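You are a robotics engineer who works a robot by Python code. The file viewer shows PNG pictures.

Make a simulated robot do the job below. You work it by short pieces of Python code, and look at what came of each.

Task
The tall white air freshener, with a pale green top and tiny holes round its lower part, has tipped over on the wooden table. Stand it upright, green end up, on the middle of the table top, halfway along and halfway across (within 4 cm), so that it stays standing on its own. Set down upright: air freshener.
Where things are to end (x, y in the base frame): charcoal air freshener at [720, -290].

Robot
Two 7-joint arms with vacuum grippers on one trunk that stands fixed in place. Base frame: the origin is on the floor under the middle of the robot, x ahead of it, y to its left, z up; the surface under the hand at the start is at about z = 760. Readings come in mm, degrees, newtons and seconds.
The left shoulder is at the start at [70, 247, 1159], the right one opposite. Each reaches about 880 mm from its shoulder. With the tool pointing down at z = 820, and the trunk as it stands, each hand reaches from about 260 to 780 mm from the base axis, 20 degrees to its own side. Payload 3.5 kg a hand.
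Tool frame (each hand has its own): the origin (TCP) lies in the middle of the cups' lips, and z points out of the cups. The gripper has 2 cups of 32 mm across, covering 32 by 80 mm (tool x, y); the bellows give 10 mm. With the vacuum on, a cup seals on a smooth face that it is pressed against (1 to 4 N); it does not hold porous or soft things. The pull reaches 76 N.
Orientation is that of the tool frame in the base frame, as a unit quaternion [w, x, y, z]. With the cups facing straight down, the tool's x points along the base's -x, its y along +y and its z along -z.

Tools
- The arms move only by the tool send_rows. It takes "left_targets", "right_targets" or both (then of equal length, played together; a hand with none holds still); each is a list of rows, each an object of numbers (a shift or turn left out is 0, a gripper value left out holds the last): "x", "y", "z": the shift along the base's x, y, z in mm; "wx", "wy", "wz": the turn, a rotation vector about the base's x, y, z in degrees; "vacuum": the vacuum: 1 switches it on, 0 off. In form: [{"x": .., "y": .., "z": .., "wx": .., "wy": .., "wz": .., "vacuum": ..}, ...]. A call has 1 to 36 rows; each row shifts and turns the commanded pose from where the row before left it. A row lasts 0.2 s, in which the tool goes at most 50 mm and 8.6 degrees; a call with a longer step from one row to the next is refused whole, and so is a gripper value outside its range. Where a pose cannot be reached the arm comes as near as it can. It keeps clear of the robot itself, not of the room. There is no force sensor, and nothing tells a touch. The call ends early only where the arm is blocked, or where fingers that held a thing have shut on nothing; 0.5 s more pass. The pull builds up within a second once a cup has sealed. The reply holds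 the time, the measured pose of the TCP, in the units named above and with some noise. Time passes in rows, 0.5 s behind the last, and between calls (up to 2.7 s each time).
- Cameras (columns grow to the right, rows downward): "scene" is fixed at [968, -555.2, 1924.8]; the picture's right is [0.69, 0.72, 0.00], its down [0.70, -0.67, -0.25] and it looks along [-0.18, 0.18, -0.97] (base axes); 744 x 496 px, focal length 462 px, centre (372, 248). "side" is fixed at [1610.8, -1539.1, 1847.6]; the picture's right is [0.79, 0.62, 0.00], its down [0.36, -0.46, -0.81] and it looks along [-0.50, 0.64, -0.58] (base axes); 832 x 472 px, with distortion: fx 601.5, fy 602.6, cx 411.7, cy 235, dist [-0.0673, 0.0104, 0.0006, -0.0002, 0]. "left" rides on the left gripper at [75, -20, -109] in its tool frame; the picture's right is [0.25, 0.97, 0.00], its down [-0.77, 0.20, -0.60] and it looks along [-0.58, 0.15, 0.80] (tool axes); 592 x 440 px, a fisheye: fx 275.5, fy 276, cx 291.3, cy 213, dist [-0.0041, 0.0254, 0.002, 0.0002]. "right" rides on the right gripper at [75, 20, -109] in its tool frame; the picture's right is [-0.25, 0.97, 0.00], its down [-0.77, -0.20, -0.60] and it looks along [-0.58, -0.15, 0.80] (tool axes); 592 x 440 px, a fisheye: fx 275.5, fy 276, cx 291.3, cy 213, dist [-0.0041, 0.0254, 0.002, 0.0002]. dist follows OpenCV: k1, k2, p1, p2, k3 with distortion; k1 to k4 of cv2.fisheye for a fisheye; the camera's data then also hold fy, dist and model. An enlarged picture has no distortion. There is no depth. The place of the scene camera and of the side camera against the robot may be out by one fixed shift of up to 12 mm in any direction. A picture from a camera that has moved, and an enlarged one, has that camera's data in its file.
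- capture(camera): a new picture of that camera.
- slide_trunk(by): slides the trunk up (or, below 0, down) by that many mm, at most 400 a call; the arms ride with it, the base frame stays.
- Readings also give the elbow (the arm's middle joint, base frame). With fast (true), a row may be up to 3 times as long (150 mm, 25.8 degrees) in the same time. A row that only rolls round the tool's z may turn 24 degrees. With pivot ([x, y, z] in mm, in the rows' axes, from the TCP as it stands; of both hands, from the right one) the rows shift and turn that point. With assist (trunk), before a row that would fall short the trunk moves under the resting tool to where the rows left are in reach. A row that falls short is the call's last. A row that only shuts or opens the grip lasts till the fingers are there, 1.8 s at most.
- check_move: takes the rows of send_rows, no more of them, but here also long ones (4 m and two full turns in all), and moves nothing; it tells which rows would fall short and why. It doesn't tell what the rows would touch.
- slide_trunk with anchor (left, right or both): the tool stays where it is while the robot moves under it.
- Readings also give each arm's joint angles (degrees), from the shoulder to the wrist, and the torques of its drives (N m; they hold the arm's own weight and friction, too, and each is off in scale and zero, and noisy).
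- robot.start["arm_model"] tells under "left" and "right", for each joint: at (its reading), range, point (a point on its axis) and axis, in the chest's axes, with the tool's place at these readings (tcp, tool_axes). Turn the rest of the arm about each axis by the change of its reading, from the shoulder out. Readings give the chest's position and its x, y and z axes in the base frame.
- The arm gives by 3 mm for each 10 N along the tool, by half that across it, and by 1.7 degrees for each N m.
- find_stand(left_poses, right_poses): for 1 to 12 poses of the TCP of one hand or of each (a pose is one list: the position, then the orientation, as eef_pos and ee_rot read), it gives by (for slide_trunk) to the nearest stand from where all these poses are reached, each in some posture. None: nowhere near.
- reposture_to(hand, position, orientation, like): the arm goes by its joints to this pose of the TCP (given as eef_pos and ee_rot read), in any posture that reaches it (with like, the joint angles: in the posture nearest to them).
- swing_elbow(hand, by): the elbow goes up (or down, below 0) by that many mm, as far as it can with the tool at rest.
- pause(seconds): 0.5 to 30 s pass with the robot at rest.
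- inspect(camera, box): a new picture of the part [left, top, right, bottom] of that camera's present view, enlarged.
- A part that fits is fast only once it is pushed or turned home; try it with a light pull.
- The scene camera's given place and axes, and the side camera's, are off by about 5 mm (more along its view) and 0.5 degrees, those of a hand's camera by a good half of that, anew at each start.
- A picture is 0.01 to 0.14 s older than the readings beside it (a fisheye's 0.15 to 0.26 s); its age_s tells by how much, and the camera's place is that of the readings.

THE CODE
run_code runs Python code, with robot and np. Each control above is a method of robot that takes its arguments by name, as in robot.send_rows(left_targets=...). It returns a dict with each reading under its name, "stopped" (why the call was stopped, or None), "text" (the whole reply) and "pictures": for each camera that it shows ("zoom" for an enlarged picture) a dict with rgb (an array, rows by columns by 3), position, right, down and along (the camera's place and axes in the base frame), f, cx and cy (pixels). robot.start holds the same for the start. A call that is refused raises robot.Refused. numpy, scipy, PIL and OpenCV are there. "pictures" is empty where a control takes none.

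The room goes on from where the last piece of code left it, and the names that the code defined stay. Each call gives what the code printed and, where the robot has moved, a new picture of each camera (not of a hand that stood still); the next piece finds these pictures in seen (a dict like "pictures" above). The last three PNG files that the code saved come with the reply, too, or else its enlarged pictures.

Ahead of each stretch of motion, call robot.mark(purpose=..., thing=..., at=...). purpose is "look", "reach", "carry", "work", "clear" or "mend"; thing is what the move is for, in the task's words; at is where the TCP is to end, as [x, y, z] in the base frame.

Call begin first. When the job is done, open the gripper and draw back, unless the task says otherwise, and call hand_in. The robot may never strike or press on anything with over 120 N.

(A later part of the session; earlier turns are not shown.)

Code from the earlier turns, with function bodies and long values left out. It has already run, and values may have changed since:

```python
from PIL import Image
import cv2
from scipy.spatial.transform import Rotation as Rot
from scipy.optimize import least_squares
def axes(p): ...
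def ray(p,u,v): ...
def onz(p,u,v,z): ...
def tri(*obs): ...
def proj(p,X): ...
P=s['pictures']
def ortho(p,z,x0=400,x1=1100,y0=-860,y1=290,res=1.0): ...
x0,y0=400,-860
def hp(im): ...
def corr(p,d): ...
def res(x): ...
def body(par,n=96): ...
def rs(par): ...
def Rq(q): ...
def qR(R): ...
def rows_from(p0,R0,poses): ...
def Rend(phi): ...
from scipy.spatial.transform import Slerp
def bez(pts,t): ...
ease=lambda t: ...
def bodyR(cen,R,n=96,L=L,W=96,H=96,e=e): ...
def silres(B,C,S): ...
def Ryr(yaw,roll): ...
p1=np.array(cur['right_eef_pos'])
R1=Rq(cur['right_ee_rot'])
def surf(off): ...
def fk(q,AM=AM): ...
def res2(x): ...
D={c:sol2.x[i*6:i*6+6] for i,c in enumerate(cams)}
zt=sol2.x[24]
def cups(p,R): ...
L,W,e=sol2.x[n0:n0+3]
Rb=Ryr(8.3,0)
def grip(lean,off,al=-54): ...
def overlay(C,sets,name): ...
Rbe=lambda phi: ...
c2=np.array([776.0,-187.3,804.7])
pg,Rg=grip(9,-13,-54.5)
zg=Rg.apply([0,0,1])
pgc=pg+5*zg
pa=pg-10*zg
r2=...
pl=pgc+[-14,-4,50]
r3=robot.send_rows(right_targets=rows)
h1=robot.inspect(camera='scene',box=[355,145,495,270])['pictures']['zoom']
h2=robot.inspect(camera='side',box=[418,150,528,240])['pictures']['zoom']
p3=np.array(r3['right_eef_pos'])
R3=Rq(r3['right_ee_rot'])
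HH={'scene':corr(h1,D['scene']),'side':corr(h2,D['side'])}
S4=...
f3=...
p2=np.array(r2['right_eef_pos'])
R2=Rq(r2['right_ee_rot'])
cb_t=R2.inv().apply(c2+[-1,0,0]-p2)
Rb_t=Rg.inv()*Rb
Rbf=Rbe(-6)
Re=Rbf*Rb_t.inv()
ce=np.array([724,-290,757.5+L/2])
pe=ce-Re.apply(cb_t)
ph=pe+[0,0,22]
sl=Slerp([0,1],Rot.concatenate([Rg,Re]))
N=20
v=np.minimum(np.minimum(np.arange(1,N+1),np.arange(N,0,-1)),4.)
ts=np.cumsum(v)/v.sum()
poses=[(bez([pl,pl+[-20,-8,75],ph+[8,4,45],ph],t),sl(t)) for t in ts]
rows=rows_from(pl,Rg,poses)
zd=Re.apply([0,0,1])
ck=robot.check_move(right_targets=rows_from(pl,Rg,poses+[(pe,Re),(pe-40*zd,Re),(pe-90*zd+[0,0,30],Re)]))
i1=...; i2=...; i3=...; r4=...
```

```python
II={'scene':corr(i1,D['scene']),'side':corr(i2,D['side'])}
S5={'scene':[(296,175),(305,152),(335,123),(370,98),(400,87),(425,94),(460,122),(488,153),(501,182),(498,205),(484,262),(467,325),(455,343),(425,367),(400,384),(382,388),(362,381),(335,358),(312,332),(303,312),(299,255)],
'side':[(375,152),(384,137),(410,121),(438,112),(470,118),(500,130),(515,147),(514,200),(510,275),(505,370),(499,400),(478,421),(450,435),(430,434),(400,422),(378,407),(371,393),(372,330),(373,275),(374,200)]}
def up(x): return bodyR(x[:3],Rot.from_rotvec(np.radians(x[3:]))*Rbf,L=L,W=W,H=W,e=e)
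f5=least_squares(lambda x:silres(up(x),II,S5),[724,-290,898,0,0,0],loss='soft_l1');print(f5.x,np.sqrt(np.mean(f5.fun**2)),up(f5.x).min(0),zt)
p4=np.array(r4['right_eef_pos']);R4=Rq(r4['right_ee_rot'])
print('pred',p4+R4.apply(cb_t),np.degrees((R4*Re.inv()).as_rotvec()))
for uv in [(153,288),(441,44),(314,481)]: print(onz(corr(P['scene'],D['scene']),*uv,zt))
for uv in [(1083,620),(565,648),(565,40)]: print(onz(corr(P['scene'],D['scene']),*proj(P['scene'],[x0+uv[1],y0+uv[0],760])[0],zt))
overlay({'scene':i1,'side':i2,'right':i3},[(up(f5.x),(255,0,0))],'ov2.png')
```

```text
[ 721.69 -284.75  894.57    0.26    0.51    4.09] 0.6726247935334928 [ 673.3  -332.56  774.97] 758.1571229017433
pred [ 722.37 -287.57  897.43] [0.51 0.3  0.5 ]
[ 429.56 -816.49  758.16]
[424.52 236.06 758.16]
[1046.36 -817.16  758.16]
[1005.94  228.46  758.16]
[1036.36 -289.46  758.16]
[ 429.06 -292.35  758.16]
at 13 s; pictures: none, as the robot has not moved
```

```python
pd=ph+[1,-4,-20];Rd=Rot.from_rotvec(np.radians([-0.35,-0.4,0]))*Re
sl=Slerp([0,1],Rot.concatenate([Re,Rd]))
poses=[(ph+np.array([1*u,-4*u,-20*t]),sl(u)) for t,u in((.15,.3),(.4,.7),(.63,1),(.8,1),(.92,1),(1,1))]
robot.mark(purpose='carry',thing='air freshener',at=[float(v) for v in pd])
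r5=robot.send_rows(right_targets=rows_from(ph,Re,poses));print(r5['text'])
j1=robot.inspect(camera='scene',box=[310,150,450,275])['pictures']['zoom']
j2=robot.inspect(camera='side',box=[370,120,500,245])['pictures']['zoom']
j3=robot.capture(camera='right')['pictures']['right']
def shift(A,B,u,v,h=20,r=40):
    ga,gb=[cv2.cvtColor(np.ascontiguousarray(x['rgb']),cv2.COLOR_RGB2GRAY) for x in(A,B)]
    m=cv2.matchTemplate(gb[v-h-r:v+h+r+1,u-h-r:u+h+r+1],ga[v-h:v+h+1,u-h:u+h+1],cv2.TM_CCOEFF_NORMED);_,mx,_,l=cv2.minMaxLoc(m);return l[0]-r,l[1]-r,round(mx,2)
print('top',shift(i2,j2,450,170),'foot',shift(i2,j2,445,410),'hand',shift(i2,j2,280,188),'inhand',shift(i3,j3,545,130,15,6),shift(i3,j3,385,150,15,6))
print(proj(II['side'],[[722,-285,776],[723,-289,756]]))
```

```text
time_s: 14.4
left_eef_pos: [529.2, 2.0, 1033.9]
left_ee_rot: [-0.001, 0.0, 1.0, 0.0]
left_joint angles: [133.7, -4.2, 47.8, 89.0, 44.5, -44.2, 4.8]
left_joint torques: [17.81, 3.05, 4.55, -5.79, 0.12, -0.18, 0.08]
left_elbow: [341.6, 197.9, 1392.6]
right_eef_pos: [680.6, -301.7, 933.0]
right_ee_rot: [0.516, -0.513, 0.482, -0.487]
right_joint angles: [106.8, -10.3, -17.6, 102.0, 13.1, 84.1, -57.3]
right_joint torques: [37.5, -8.28, -3.93, -28.26, 0.83, 1.33, -0.39]
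right_elbow: [417.4, -191.8, 1231.7]
right joints allow a turn about the tool's z of: [360.0, -190.0]
trunk travel left (down, up): [-655.0, 185.0]
chest position: [-1.0, 0.3, 1160.9]
chest axes: [[1.0, 0.0, -0.0003], [0.0, 1.0, 0.0004], [0.0003, -0.0004, 1.0]]
top (-3, 23, 0.98) foot (-3, 22, 0.88) hand (-3, 23, 0.97) inhand (0, 0, 0.94) (0, 0, 1.0)
[[437.84 398.25]
 [435.31 420.67]]
at 14 s; pictures: scene, right, side, 073_zoom.png, 074_zoom.png
```

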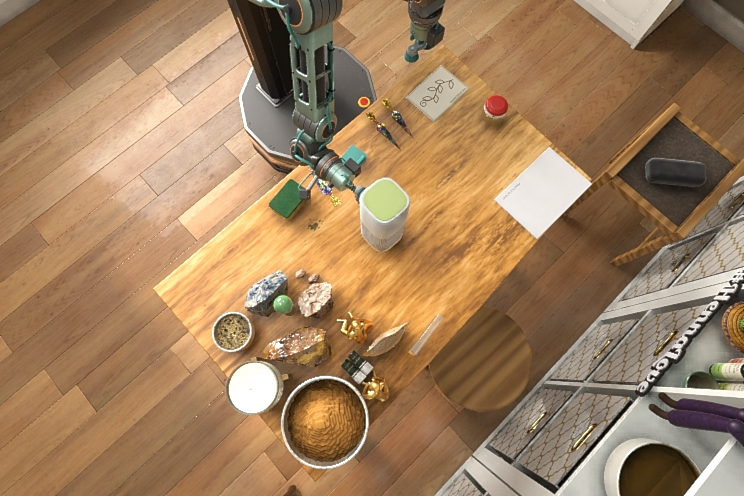

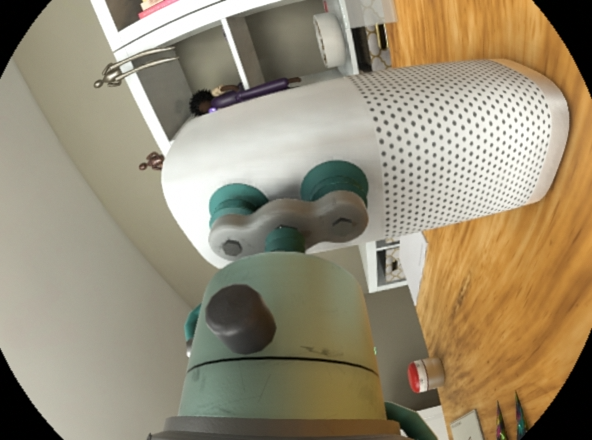

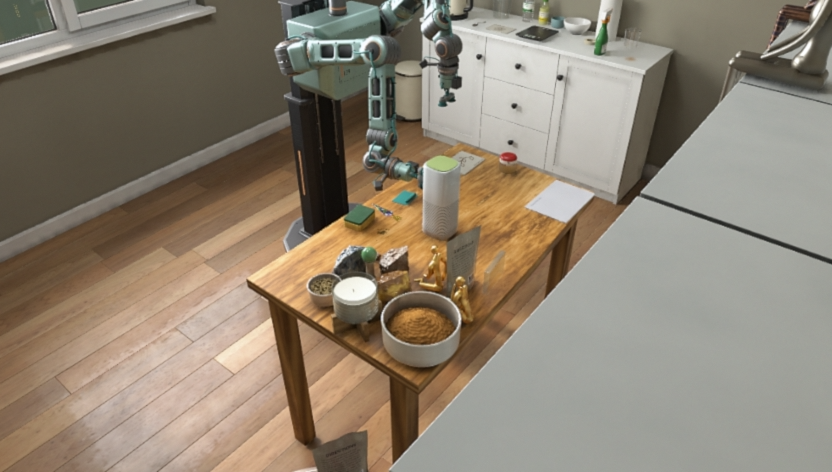

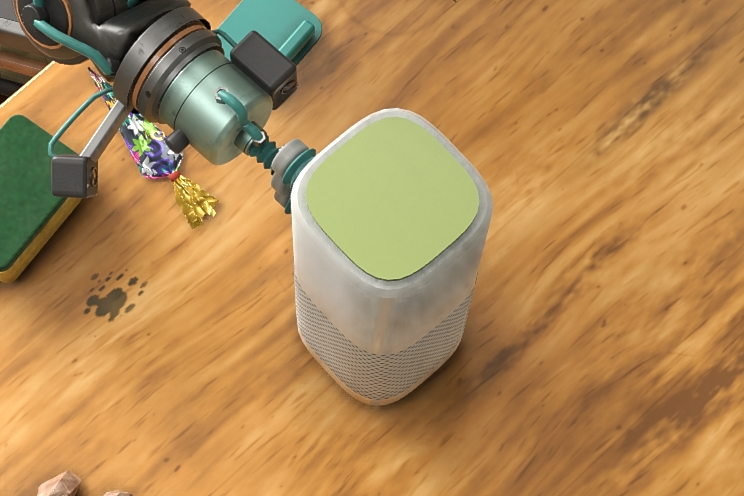

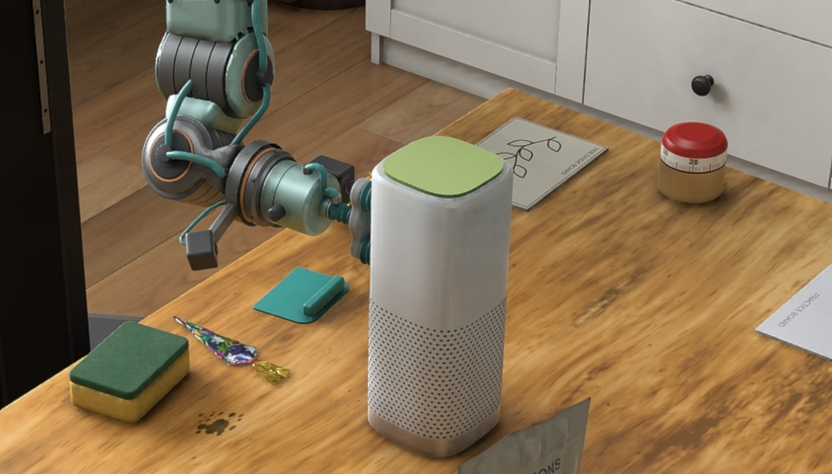

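```python
pd2=pd+[0,0,-2.2]
robot.mark(purpose='carry',thing='air freshener',at=[float(v) for v in pd2])
r6=robot.send_rows(right_targets=[dict(z=-1.2),dict(z=-1.0)]);print(r6['text'])
k2=robot.inspect(camera='side',box=[370,120,500,245])['pictures']['zoom']
k3=robot.capture(camera='right')['pictures']['right']
print('top',shift(j2,k2,447,193,20,10),'foot',shift(j2,k2,442,430,20,10),'hand',shift(j2,k2,277,211,20,10),'inhand',shift(j3,k3,545,130,15,6),shift(j3,k3,385,150,15,6))
```

```text
time_s: 15.1
left_eef_pos: [528.2, 1.2, 1034.7]
left_ee_rot: [-0.001, 0.0, 1.0, 0.0]
left_joint angles: [133.6, -4.2, 47.8, 89.0, 44.5, -44.2, 4.8]
left_joint torques: [17.58, 3.36, 4.1, -5.26, 0.16, -0.17, 0.09]
left_elbow: [341.6, 197.9, 1392.6]
right_eef_pos: [678.3, -302.2, 932.8]
right_ee_rot: [0.517, -0.511, 0.483, -0.488]
right_joint angles: [106.6, -10.1, -17.3, 101.7, 13.2, 84.3, -57.4]
right_joint torques: [34.31, -9.95, -3.12, -26.43, 0.35, 0.5, -0.36]
right_elbow: [415.8, -190.8, 1232.5]
right joints allow a turn about the tool's z of: [360.0, -190.0]
trunk travel left (down, up): [-655.0, 185.0]
chest position: [0.5, -0.3, 1161.3]
chest axes: [[1.0, -0.0002, 0.0009], [0.0002, 1.0, 0.0002], [-0.0009, -0.0002, 1.0]]
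top (-1, 0, 0.97) foot (0, 0, 0.99) hand (-1, 1, 0.99) inhand (0, 0, 1.0) (0, 0, 1.0)
at 15 s; pictures: scene, side, 078_zoom.png
```

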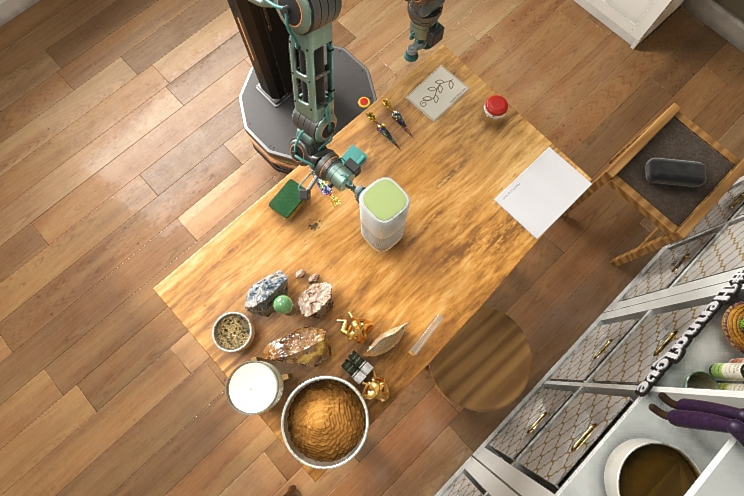

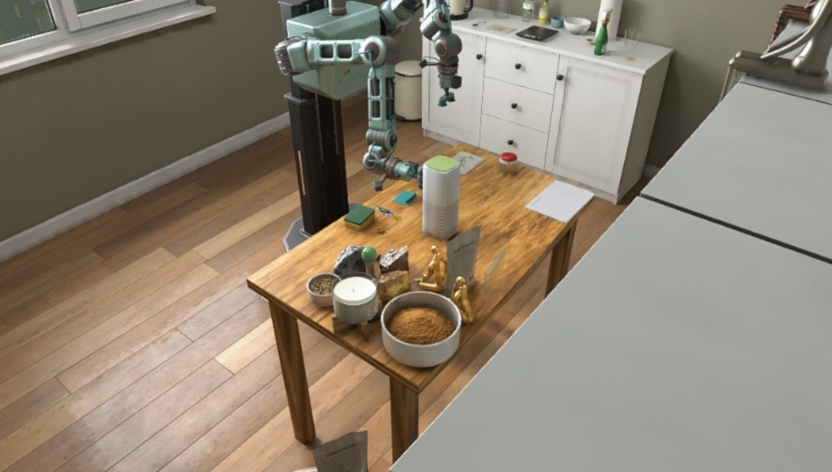

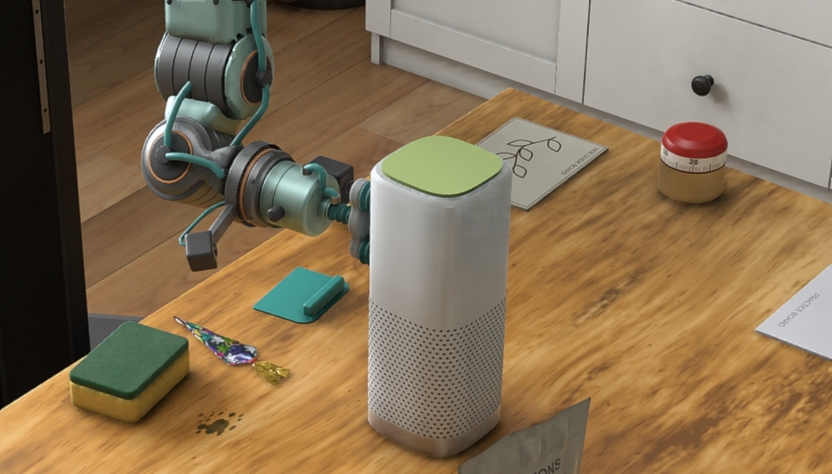

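```python
zd=Rd.apply([0,0,1]);zd[2]=0
poses=[(pd2-d*zd+[0,0,h],Rd) for d,h in((2,0),(7,1),(17,2),(34,6),(56,15),(76,24),(88,29),(92,30))]
rows=[dict(vacuum=0)]*4+rows_from(pd2,Rd,poses)
ck=robot.check_move(right_targets=rows);print(ck['text'])
if 'every row' in ck['text']:
    robot.mark(purpose='clear',thing='air freshener',at=[float(v) for v in poses[-1][0]])
    r7=robot.send_rows(right_targets=rows);print(r7['text'])
    m1=robot.inspect(camera='scene',box=[310,150,450,275])['pictures']['zoom']
    m2=robot.inspect(camera='side',box=[370,120,500,245])['pictures']['zoom']
    print('top',shift(k2,m2,447,193,20,10),'foot',shift(k2,m2,442,430,20,10))
```

```text
every row is in reach
time_s: 18.0
left_eef_pos: [530.0, 1.9, 1035.1]
left_ee_rot: [-0.001, 0.0, 1.0, 0.0]
left_joint angles: [133.7, -4.2, 47.8, 89.0, 44.5, -44.3, 4.7]
left_joint torques: [18.23, 3.2, 4.52, -5.63, 0.12, -0.05, 0.09]
left_elbow: [341.7, 198.5, 1389.4]
right_eef_pos: [587.7, -307.0, 959.8]
right_ee_rot: [-0.513, 0.515, -0.483, 0.488]
right_joint angles: [113.4, -7.3, -14.1, 121.7, 14.8, 98.5, -60.0]
right_joint torques: [17.38, -1.36, -4.09, -1.15, 0.67, 0.85, -0.29]
right_elbow: [406.2, -208.8, 1274.4]
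right joints allow a turn about the tool's z of: [210.0, -110.0]
trunk travel left (down, up): [-655.0, 185.0]
chest position: [-0.3, -0.3, 1161.2]
chest axes: [[1.0, 0.0, -0.0001], [0.0, 1.0, 0.0001], [0.0001, -0.0001, 1.0]]
top (1, 1, 0.96) foot (1, 1, 0.98)
at 18 s; pictures: scene, right, side, 083_zoom.png, 084_zoom.png
```

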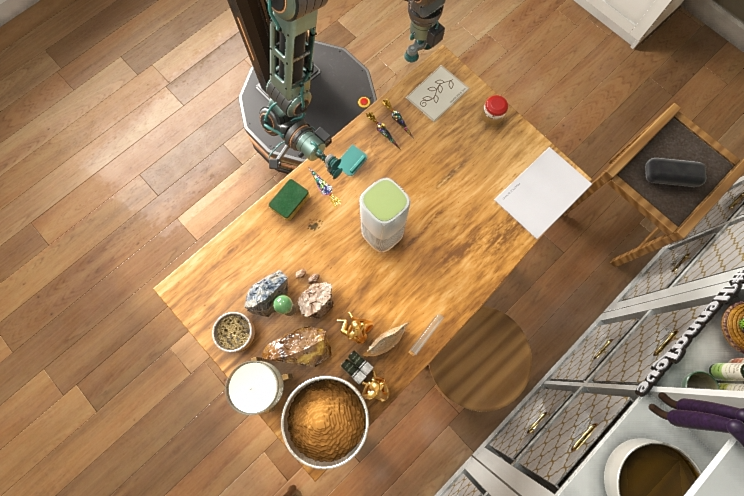

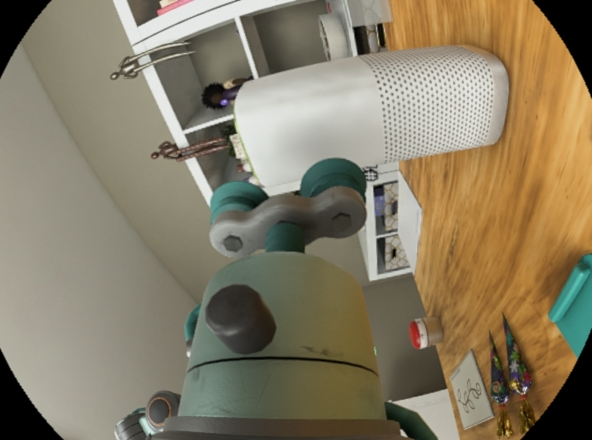

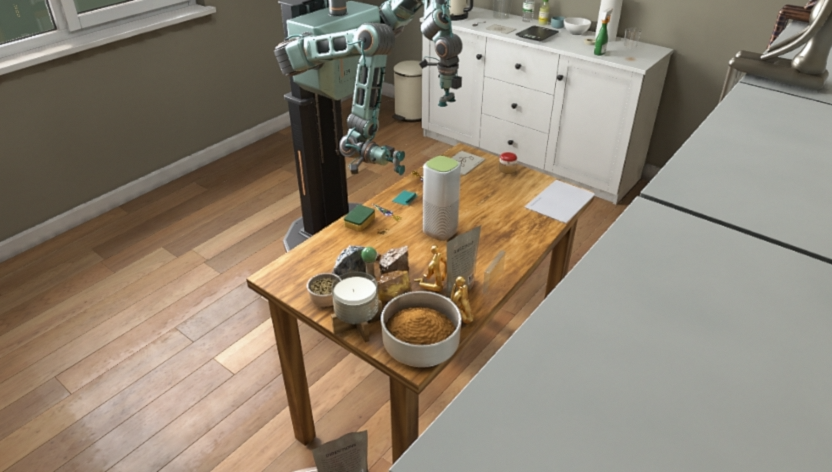

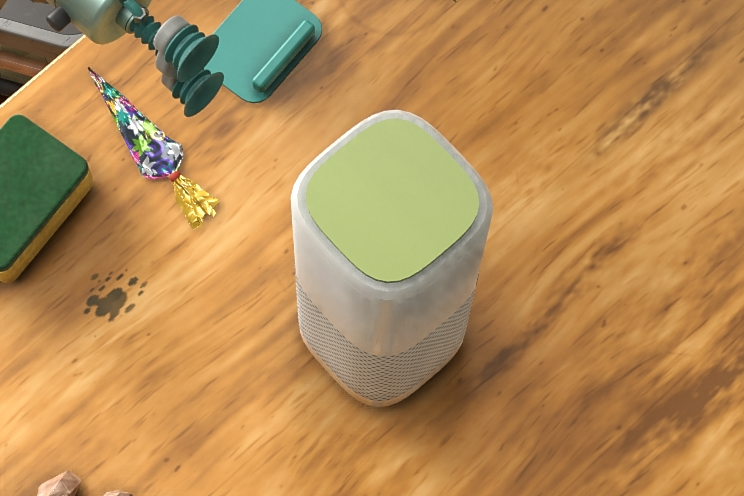

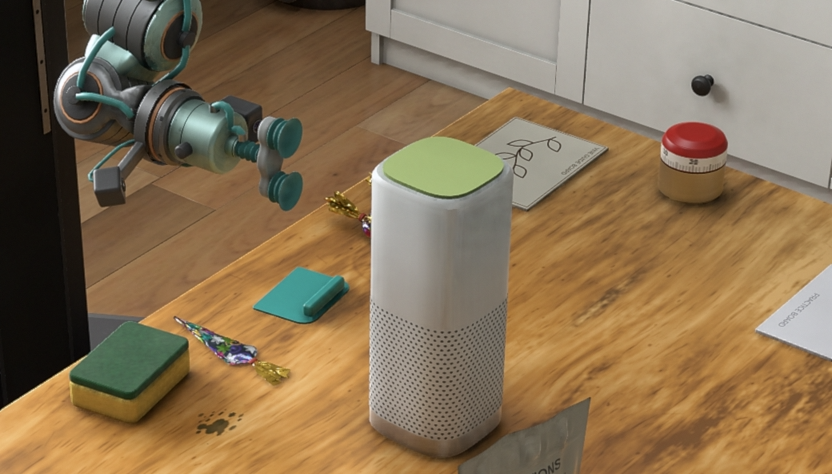

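```python
def green(p,box):
    hsv=cv2.cvtColor(np.ascontiguousarray(p['rgb']),cv2.COLOR_RGB2HSV);m=((hsv[...,0]>30)&(hsv[...,0]<50)&(hsv[...,1]>60)).astype(np.uint8)
    n,l,st,ce_=cv2.connectedComponentsWithStats(m);i=1+np.argmax(st[1:,4]);return ce_[i]
n1=robot.inspect(camera='scene',box=[310,150,450,275])['pictures']['zoom']
n2=robot.inspect(camera='side',box=[370,120,500,245])['pictures']['zoom']
print('green top centre',tri((corr(n1,D['scene']),*green(n1,0)),(corr(n2,D['side']),*green(n2,0))))
now=robot.capture(camera='scene')['pictures']['scene']['rgb']
d=np.abs(now.astype(int)-P['scene']['rgb'].astype(int)).max(2)
Image.fromarray(np.clip(d*3,0,255).astype(np.uint8)).save('diff.png')
```

```text
green top centre (array([ 724.56, -291.31,  996.02]), [0.2, 0.2])
at 18 s; pictures: diff.png
```

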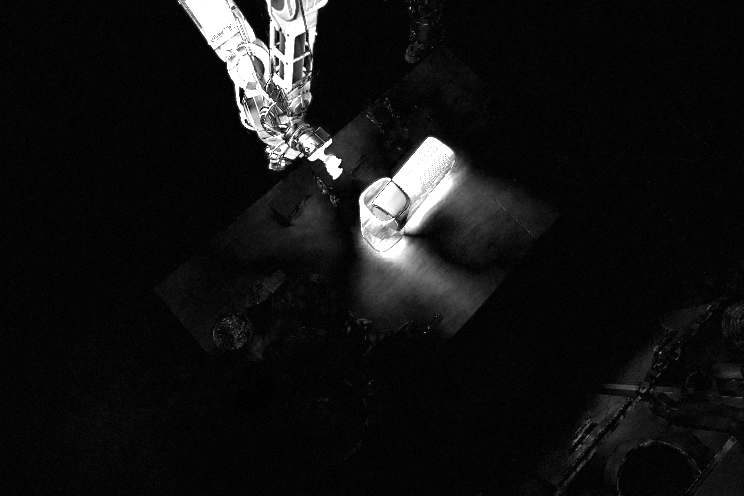

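Request:
hand_in()

```text
Handed in.
```

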